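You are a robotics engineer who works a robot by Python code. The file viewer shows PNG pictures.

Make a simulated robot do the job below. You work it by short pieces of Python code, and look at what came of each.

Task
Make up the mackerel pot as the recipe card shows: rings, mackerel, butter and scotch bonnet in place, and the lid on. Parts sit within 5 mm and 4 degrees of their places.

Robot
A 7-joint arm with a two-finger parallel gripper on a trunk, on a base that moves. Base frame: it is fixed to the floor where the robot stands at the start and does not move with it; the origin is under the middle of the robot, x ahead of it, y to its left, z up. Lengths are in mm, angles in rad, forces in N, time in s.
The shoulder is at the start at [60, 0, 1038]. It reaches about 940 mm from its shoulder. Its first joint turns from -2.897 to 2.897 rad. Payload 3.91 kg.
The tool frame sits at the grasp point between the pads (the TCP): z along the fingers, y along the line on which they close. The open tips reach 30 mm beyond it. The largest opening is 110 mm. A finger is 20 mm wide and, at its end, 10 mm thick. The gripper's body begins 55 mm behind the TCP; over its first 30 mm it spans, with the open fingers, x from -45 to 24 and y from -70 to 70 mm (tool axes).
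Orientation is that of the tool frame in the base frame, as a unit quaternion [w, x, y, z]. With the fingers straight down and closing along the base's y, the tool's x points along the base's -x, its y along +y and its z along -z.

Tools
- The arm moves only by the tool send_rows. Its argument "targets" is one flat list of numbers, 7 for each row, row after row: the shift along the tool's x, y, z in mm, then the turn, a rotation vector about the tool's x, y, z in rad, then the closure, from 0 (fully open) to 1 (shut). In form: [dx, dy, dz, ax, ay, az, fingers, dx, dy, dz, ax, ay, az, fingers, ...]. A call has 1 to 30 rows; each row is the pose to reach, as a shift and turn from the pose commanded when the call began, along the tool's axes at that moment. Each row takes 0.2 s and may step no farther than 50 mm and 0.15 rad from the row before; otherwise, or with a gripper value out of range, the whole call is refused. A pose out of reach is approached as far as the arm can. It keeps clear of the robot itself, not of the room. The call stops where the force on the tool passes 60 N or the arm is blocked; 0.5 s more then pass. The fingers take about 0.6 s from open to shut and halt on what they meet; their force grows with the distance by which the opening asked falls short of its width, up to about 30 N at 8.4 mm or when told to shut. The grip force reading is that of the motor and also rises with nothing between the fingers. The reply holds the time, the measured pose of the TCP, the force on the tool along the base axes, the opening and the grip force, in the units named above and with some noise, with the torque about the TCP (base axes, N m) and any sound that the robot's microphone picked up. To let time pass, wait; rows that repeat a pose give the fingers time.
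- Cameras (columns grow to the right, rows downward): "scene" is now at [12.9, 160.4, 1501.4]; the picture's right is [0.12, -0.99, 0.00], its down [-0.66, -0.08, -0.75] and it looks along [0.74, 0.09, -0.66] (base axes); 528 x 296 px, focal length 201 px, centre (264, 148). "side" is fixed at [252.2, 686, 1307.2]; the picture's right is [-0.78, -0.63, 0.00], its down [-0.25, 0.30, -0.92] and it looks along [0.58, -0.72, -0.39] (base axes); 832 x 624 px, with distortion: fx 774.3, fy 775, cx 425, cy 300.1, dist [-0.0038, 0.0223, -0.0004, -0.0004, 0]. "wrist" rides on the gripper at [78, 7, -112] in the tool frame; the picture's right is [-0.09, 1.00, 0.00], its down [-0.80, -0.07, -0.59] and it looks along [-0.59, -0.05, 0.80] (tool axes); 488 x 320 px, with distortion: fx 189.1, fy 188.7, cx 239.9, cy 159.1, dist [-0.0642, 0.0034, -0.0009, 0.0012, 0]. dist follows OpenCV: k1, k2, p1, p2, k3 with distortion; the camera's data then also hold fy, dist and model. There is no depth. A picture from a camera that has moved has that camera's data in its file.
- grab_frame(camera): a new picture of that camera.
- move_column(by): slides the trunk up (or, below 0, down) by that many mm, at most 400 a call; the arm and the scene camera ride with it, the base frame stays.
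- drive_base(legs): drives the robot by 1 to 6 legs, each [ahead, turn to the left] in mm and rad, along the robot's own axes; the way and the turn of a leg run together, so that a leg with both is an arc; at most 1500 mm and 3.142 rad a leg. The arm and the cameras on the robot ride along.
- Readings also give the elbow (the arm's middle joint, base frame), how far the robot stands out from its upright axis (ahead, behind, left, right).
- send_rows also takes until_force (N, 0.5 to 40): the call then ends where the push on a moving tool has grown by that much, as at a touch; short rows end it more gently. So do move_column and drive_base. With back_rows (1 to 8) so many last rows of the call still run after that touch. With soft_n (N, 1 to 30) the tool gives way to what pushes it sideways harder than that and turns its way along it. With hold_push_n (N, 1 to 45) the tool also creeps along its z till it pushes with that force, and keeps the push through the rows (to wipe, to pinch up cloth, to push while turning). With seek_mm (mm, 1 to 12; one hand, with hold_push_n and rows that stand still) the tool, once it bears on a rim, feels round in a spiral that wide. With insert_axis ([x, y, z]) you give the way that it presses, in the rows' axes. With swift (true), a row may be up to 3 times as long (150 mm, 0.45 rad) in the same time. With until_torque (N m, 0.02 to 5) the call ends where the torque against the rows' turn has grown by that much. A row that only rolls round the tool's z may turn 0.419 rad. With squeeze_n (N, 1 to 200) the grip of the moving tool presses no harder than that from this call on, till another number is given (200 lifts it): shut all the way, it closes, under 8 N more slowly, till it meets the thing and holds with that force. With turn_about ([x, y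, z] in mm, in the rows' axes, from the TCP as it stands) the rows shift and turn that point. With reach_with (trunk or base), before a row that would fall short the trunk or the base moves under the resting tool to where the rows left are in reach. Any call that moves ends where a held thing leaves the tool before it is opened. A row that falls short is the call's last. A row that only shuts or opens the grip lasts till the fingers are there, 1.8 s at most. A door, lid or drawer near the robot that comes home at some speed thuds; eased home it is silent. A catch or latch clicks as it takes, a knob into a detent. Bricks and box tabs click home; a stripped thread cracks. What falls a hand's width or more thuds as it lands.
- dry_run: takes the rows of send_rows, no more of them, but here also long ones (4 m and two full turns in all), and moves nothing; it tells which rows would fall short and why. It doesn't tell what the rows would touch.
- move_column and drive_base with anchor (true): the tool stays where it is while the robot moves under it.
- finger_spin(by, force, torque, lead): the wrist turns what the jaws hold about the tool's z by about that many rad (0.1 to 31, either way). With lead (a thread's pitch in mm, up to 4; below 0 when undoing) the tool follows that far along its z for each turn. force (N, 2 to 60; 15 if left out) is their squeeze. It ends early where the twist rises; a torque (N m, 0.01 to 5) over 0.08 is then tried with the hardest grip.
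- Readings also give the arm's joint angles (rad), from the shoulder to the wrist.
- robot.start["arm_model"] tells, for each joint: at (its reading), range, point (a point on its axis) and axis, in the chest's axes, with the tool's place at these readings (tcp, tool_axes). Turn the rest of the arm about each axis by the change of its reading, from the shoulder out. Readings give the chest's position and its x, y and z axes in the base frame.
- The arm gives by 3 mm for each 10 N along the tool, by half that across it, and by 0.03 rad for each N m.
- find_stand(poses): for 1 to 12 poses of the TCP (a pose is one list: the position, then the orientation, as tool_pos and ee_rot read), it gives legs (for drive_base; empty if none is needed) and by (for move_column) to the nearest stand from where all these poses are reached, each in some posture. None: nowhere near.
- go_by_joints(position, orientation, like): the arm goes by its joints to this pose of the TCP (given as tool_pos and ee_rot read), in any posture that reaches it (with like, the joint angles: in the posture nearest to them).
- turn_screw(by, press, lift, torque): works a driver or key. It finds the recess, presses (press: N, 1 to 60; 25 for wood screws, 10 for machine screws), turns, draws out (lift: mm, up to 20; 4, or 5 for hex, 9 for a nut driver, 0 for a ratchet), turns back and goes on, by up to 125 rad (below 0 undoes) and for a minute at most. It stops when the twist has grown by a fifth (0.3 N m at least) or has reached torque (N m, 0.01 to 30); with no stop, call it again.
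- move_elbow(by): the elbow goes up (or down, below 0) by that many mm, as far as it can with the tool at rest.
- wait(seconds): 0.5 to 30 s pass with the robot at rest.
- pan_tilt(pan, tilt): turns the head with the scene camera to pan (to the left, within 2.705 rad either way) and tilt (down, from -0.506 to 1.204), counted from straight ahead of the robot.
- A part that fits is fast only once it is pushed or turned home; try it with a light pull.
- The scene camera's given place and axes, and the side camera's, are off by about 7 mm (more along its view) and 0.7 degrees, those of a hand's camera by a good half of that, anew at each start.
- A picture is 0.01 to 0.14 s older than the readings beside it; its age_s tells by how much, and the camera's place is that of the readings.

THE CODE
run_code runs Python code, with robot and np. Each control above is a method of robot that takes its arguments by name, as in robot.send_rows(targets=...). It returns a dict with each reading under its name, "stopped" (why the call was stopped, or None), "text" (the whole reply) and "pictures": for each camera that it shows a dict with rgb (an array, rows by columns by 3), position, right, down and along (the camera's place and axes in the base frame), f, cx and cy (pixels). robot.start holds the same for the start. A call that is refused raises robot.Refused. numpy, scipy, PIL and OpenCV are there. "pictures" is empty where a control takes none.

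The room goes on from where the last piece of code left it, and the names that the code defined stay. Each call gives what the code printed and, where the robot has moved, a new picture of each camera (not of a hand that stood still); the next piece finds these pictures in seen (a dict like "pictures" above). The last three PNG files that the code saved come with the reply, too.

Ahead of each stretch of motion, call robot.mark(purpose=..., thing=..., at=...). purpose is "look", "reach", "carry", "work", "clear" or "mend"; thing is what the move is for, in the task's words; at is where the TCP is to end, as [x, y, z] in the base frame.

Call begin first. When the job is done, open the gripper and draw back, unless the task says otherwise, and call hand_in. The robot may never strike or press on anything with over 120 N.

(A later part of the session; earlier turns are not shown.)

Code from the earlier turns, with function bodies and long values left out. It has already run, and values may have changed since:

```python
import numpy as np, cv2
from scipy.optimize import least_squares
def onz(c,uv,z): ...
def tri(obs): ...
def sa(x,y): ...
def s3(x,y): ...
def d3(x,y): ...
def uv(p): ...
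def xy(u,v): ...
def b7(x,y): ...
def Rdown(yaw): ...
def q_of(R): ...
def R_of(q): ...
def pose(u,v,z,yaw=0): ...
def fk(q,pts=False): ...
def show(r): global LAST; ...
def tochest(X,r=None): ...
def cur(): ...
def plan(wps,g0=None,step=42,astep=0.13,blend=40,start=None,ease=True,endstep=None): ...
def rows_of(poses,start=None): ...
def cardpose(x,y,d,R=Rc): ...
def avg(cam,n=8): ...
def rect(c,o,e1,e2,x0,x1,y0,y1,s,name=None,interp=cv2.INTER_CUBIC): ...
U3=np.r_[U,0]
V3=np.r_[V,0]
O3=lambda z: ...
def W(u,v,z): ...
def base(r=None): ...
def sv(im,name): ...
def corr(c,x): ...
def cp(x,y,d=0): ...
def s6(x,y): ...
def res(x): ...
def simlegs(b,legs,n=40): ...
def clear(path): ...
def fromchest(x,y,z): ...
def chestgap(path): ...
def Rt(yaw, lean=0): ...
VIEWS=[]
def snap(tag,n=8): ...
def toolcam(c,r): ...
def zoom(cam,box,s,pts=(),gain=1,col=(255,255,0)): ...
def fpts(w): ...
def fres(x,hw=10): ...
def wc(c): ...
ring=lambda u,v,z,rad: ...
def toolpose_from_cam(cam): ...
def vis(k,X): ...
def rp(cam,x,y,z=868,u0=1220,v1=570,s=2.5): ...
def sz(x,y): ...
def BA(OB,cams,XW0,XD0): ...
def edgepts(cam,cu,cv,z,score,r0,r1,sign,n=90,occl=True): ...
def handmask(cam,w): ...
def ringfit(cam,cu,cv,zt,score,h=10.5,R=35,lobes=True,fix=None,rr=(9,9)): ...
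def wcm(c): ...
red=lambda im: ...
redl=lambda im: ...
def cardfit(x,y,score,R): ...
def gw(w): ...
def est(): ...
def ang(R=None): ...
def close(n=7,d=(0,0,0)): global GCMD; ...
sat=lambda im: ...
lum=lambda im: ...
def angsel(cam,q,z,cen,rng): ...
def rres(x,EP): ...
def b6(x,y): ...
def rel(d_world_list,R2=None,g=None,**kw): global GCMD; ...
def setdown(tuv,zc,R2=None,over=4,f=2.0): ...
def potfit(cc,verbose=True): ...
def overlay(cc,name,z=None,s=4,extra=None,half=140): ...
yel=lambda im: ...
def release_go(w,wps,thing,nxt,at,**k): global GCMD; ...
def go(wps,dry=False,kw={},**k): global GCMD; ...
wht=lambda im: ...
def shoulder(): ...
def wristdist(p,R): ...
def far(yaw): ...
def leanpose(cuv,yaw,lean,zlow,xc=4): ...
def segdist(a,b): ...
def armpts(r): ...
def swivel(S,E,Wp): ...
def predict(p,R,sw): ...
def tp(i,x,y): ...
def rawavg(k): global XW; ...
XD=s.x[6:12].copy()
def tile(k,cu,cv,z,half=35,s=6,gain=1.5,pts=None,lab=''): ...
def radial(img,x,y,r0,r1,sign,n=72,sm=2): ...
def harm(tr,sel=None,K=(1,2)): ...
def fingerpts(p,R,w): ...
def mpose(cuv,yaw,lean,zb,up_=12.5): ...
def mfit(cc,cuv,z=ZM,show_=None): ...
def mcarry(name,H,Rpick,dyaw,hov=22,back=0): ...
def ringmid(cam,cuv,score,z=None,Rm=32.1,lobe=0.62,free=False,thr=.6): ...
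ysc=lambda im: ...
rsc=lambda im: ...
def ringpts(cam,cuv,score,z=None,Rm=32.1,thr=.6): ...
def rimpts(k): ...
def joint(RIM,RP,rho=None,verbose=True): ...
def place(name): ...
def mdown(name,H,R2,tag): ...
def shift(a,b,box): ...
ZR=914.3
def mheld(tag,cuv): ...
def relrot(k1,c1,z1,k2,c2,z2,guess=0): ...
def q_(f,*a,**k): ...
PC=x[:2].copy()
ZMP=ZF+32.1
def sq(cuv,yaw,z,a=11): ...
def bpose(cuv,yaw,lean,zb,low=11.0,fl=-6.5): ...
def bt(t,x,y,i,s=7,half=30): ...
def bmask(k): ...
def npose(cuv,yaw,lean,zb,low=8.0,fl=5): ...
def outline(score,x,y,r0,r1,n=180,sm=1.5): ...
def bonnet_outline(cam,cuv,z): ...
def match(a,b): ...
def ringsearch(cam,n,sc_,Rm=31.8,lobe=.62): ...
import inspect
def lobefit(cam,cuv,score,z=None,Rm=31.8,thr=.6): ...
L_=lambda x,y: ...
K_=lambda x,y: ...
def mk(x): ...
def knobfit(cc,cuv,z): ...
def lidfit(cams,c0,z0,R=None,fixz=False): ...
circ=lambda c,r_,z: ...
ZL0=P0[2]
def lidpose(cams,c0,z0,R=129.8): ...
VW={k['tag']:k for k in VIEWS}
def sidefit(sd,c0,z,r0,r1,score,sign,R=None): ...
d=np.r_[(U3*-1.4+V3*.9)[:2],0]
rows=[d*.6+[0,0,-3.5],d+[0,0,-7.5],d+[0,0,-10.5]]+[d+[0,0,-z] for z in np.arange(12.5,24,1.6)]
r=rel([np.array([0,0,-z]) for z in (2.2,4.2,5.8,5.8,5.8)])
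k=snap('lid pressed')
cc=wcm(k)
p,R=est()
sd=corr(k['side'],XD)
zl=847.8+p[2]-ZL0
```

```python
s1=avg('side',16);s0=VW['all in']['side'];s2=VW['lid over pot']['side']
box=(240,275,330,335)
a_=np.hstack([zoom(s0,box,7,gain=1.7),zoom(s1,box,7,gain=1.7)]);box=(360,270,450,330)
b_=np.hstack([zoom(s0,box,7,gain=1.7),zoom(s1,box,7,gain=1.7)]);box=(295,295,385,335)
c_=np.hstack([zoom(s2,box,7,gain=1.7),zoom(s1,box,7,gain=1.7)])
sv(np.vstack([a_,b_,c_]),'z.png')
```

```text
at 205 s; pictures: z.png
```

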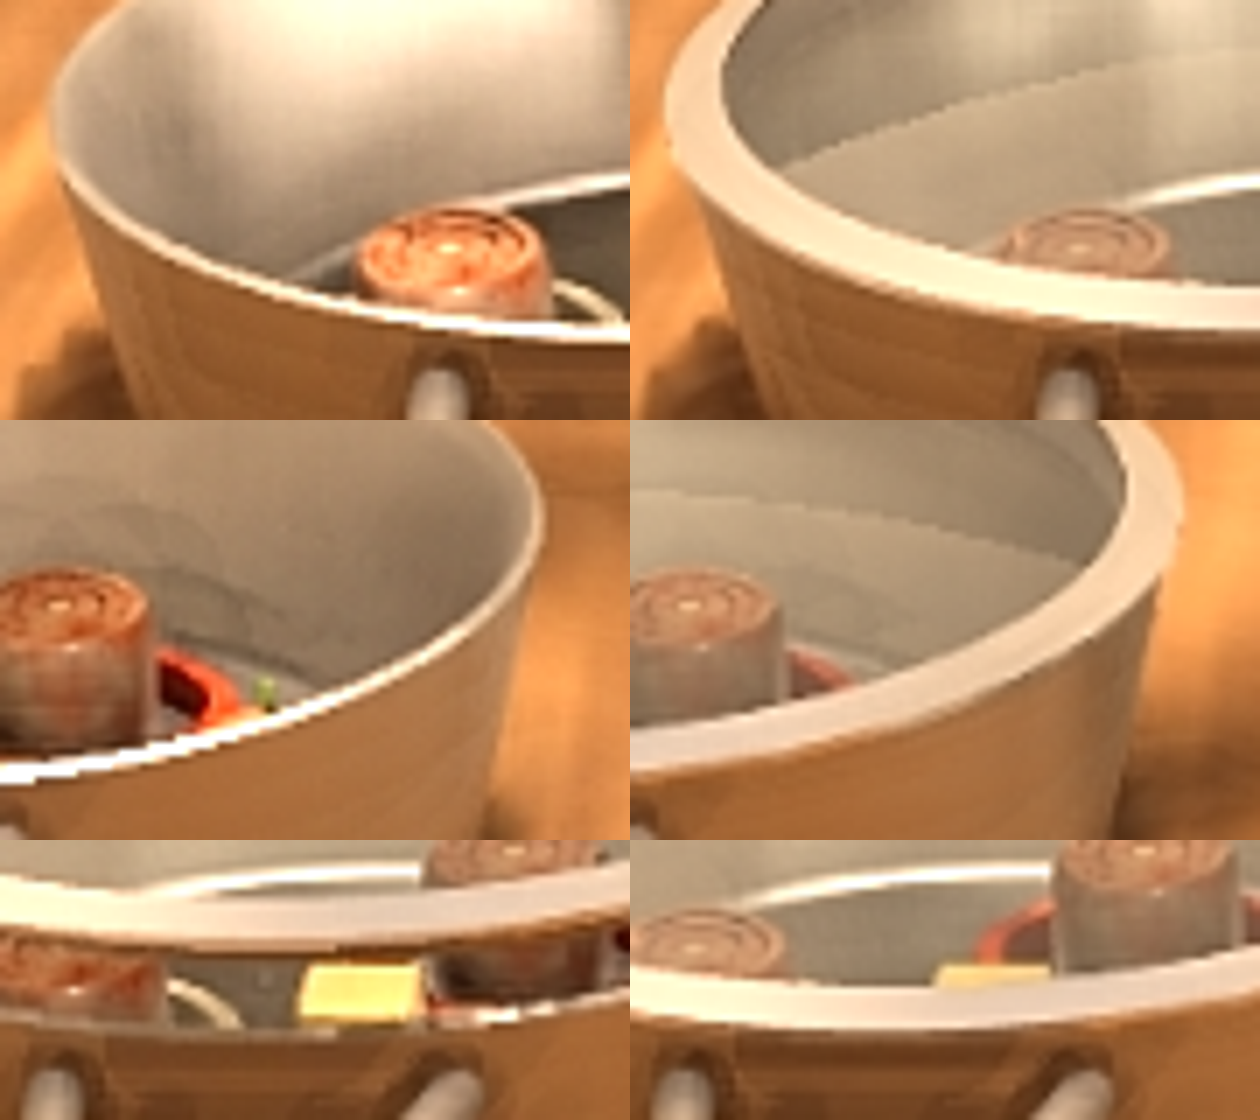

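```python
p,R=est();end=W(722,375,1150)
robot.mark(purpose='clear',thing='lid',at=[float(x) for x in end])
r=show(robot.send_rows(targets=[0,0,-2.5,0,0,0,1.0, 0,0,-2.5,0,0,0,gw(64)]));GCMD=gw(64)
p,R=est()
r=go([(p+[0,0,55],R,gw(80)),(end,R,0.0)],blend=25)
k=snap('final',12);cc=wcm(k);sd=corr(avg('side',10),XD);p,R=est();print(uv(p),p[2])
x,E=lidpose([cc,sd],PC,917);print('lid side',sidefit(sd,PC,917,124,138,sat,1));print(potfit(cc,False)[1])
for n,s_ in(('red',rsc),('yellow',ysc)):
    try: print(place(n));lobefit(cc,place(n),s_)
    except Exception as e: print(e)
overlay(cc,'ov.png',half=170,s=3)
sv(zoom(sd,(230,215,460,385),5),'z.png')
```

```text
t 205.6 stopped None | tcp [950.    0.2 968.8] uv [714.946 401.249] | F [-0.3, -0.6, 0.6] w 64.4 gf 0.0
   base uv [ 798.012 -324.112] head rel u 1.8775 chest [430.4, -511.0, 1155.3] [ 796.394 -323.096] out [776.0, 254.0, 258.0, 258.0] q [0.201, 1.049, -0.035, 1.037, 0.035, 1.061, -1.529] elbow [711.3, -218.0, 1312.9] snd []
t 207.3 stopped None | tcp [ 933.3  -23.  1151.3] uv [722.89  373.789] | F [0.8, 0.1, -0.1] w 109.9 gf 0.1
   base uv [ 798.012 -324.112] head rel u 1.8775 chest [429.5, -511.4, 1155.2] [ 796.153 -324.051] out [757.0, 254.0, 258.0, 258.0] q [0.213, 0.775, -0.023, 1.028, 0.016, 1.335, -1.529] elbow [676.7, -264.4, 1401.6] snd []
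[722.465 373.746] 1151.0415910907936
lid [714.6 401.4 917. ] tilt about u,v [ 0.02 -0.01] [146, 172] 0.71
lid side (array([714.8, 403.4, 130.8]), 230, np.float64(0.4))
[714.244 402.492]
[763.638 372.714]
centre [762.87 372.38] R 31.92 lobe 0.67 at -1.1 n 120 med 0.13
[665.604 372.714]
centre [665.23 373.78] R 31.88 lobe 0.57 at -0.1 n 95 med 0.11
at 207 s; pictures: scene, wrist, side, ov.png, z.png
```

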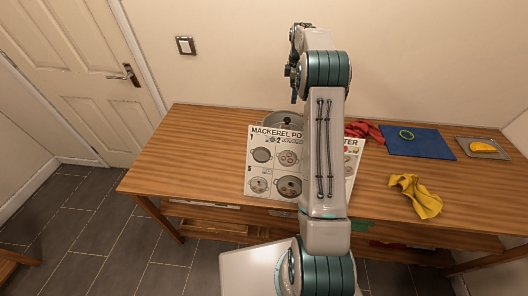

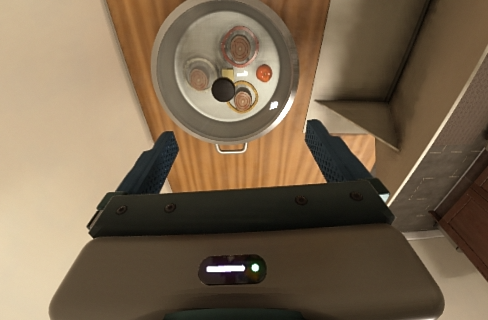

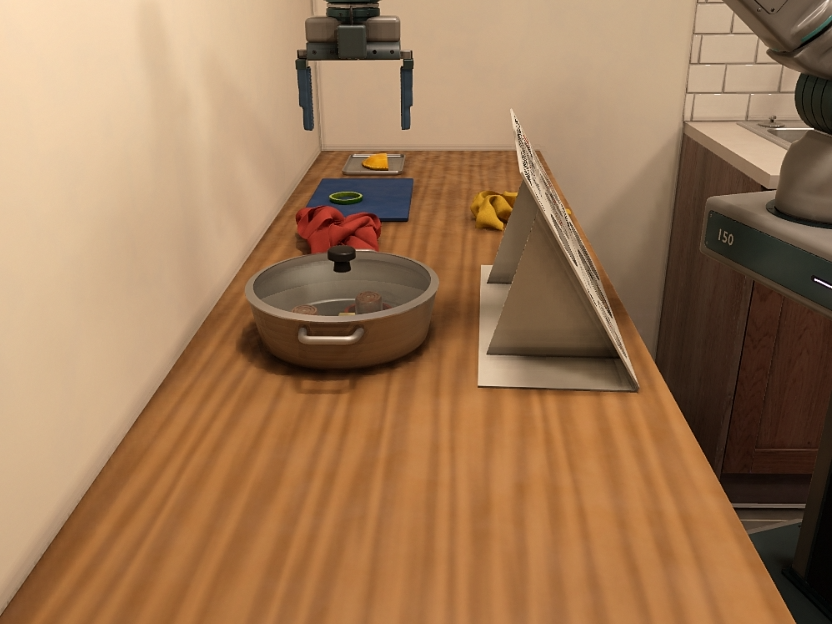

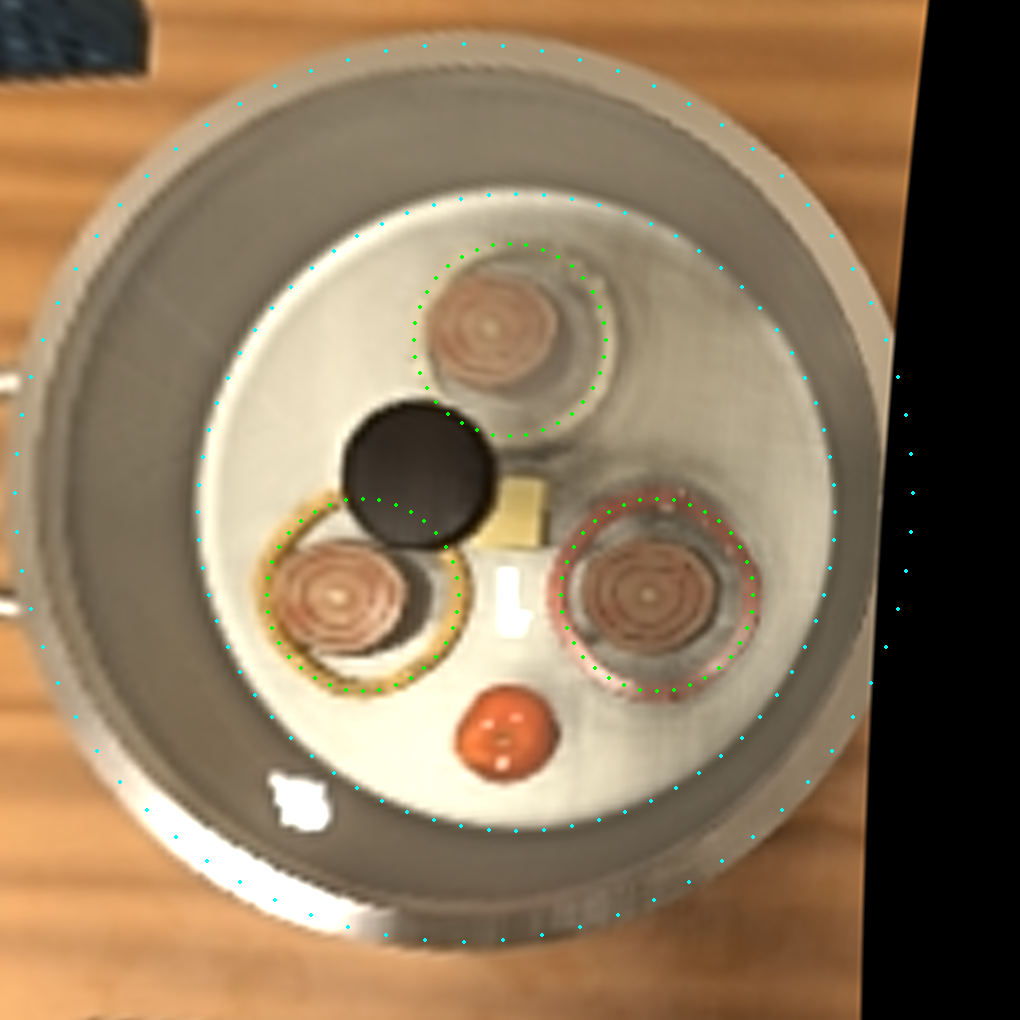

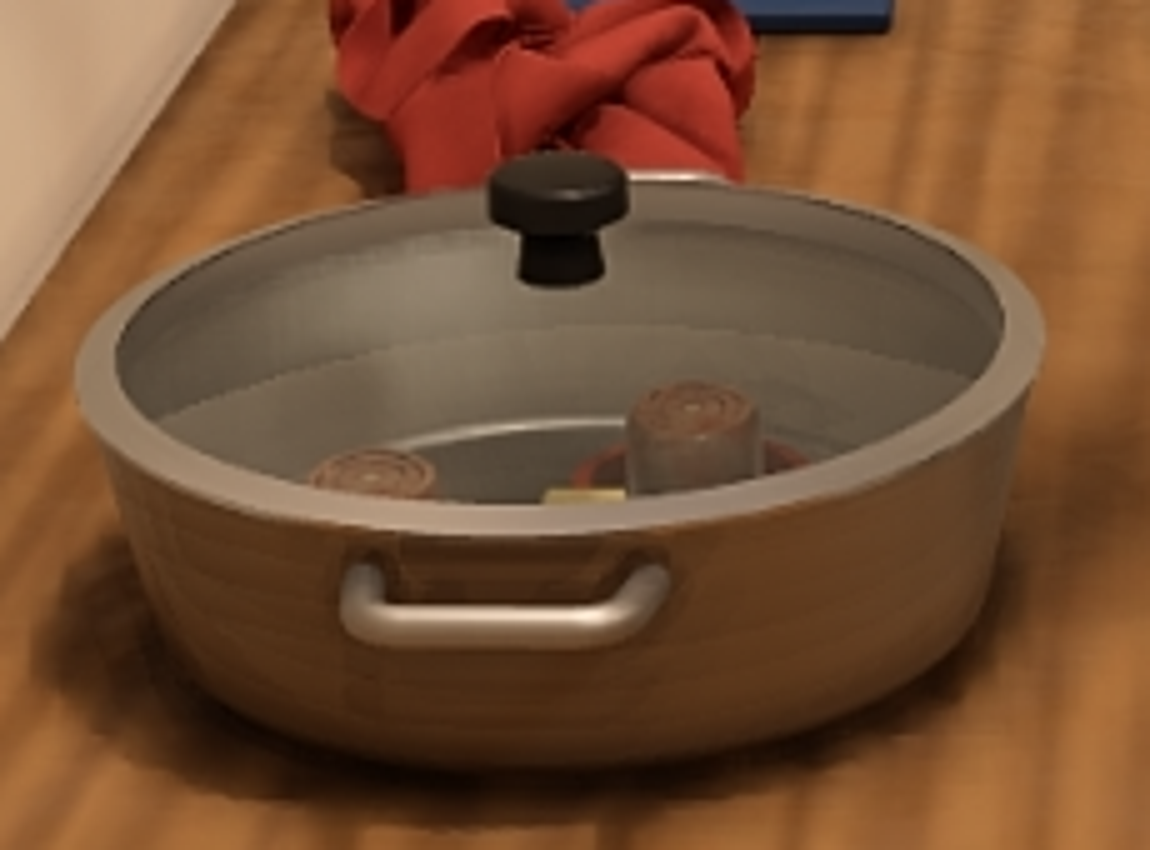

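Request:
hand_in()

```text
Handed in.
```

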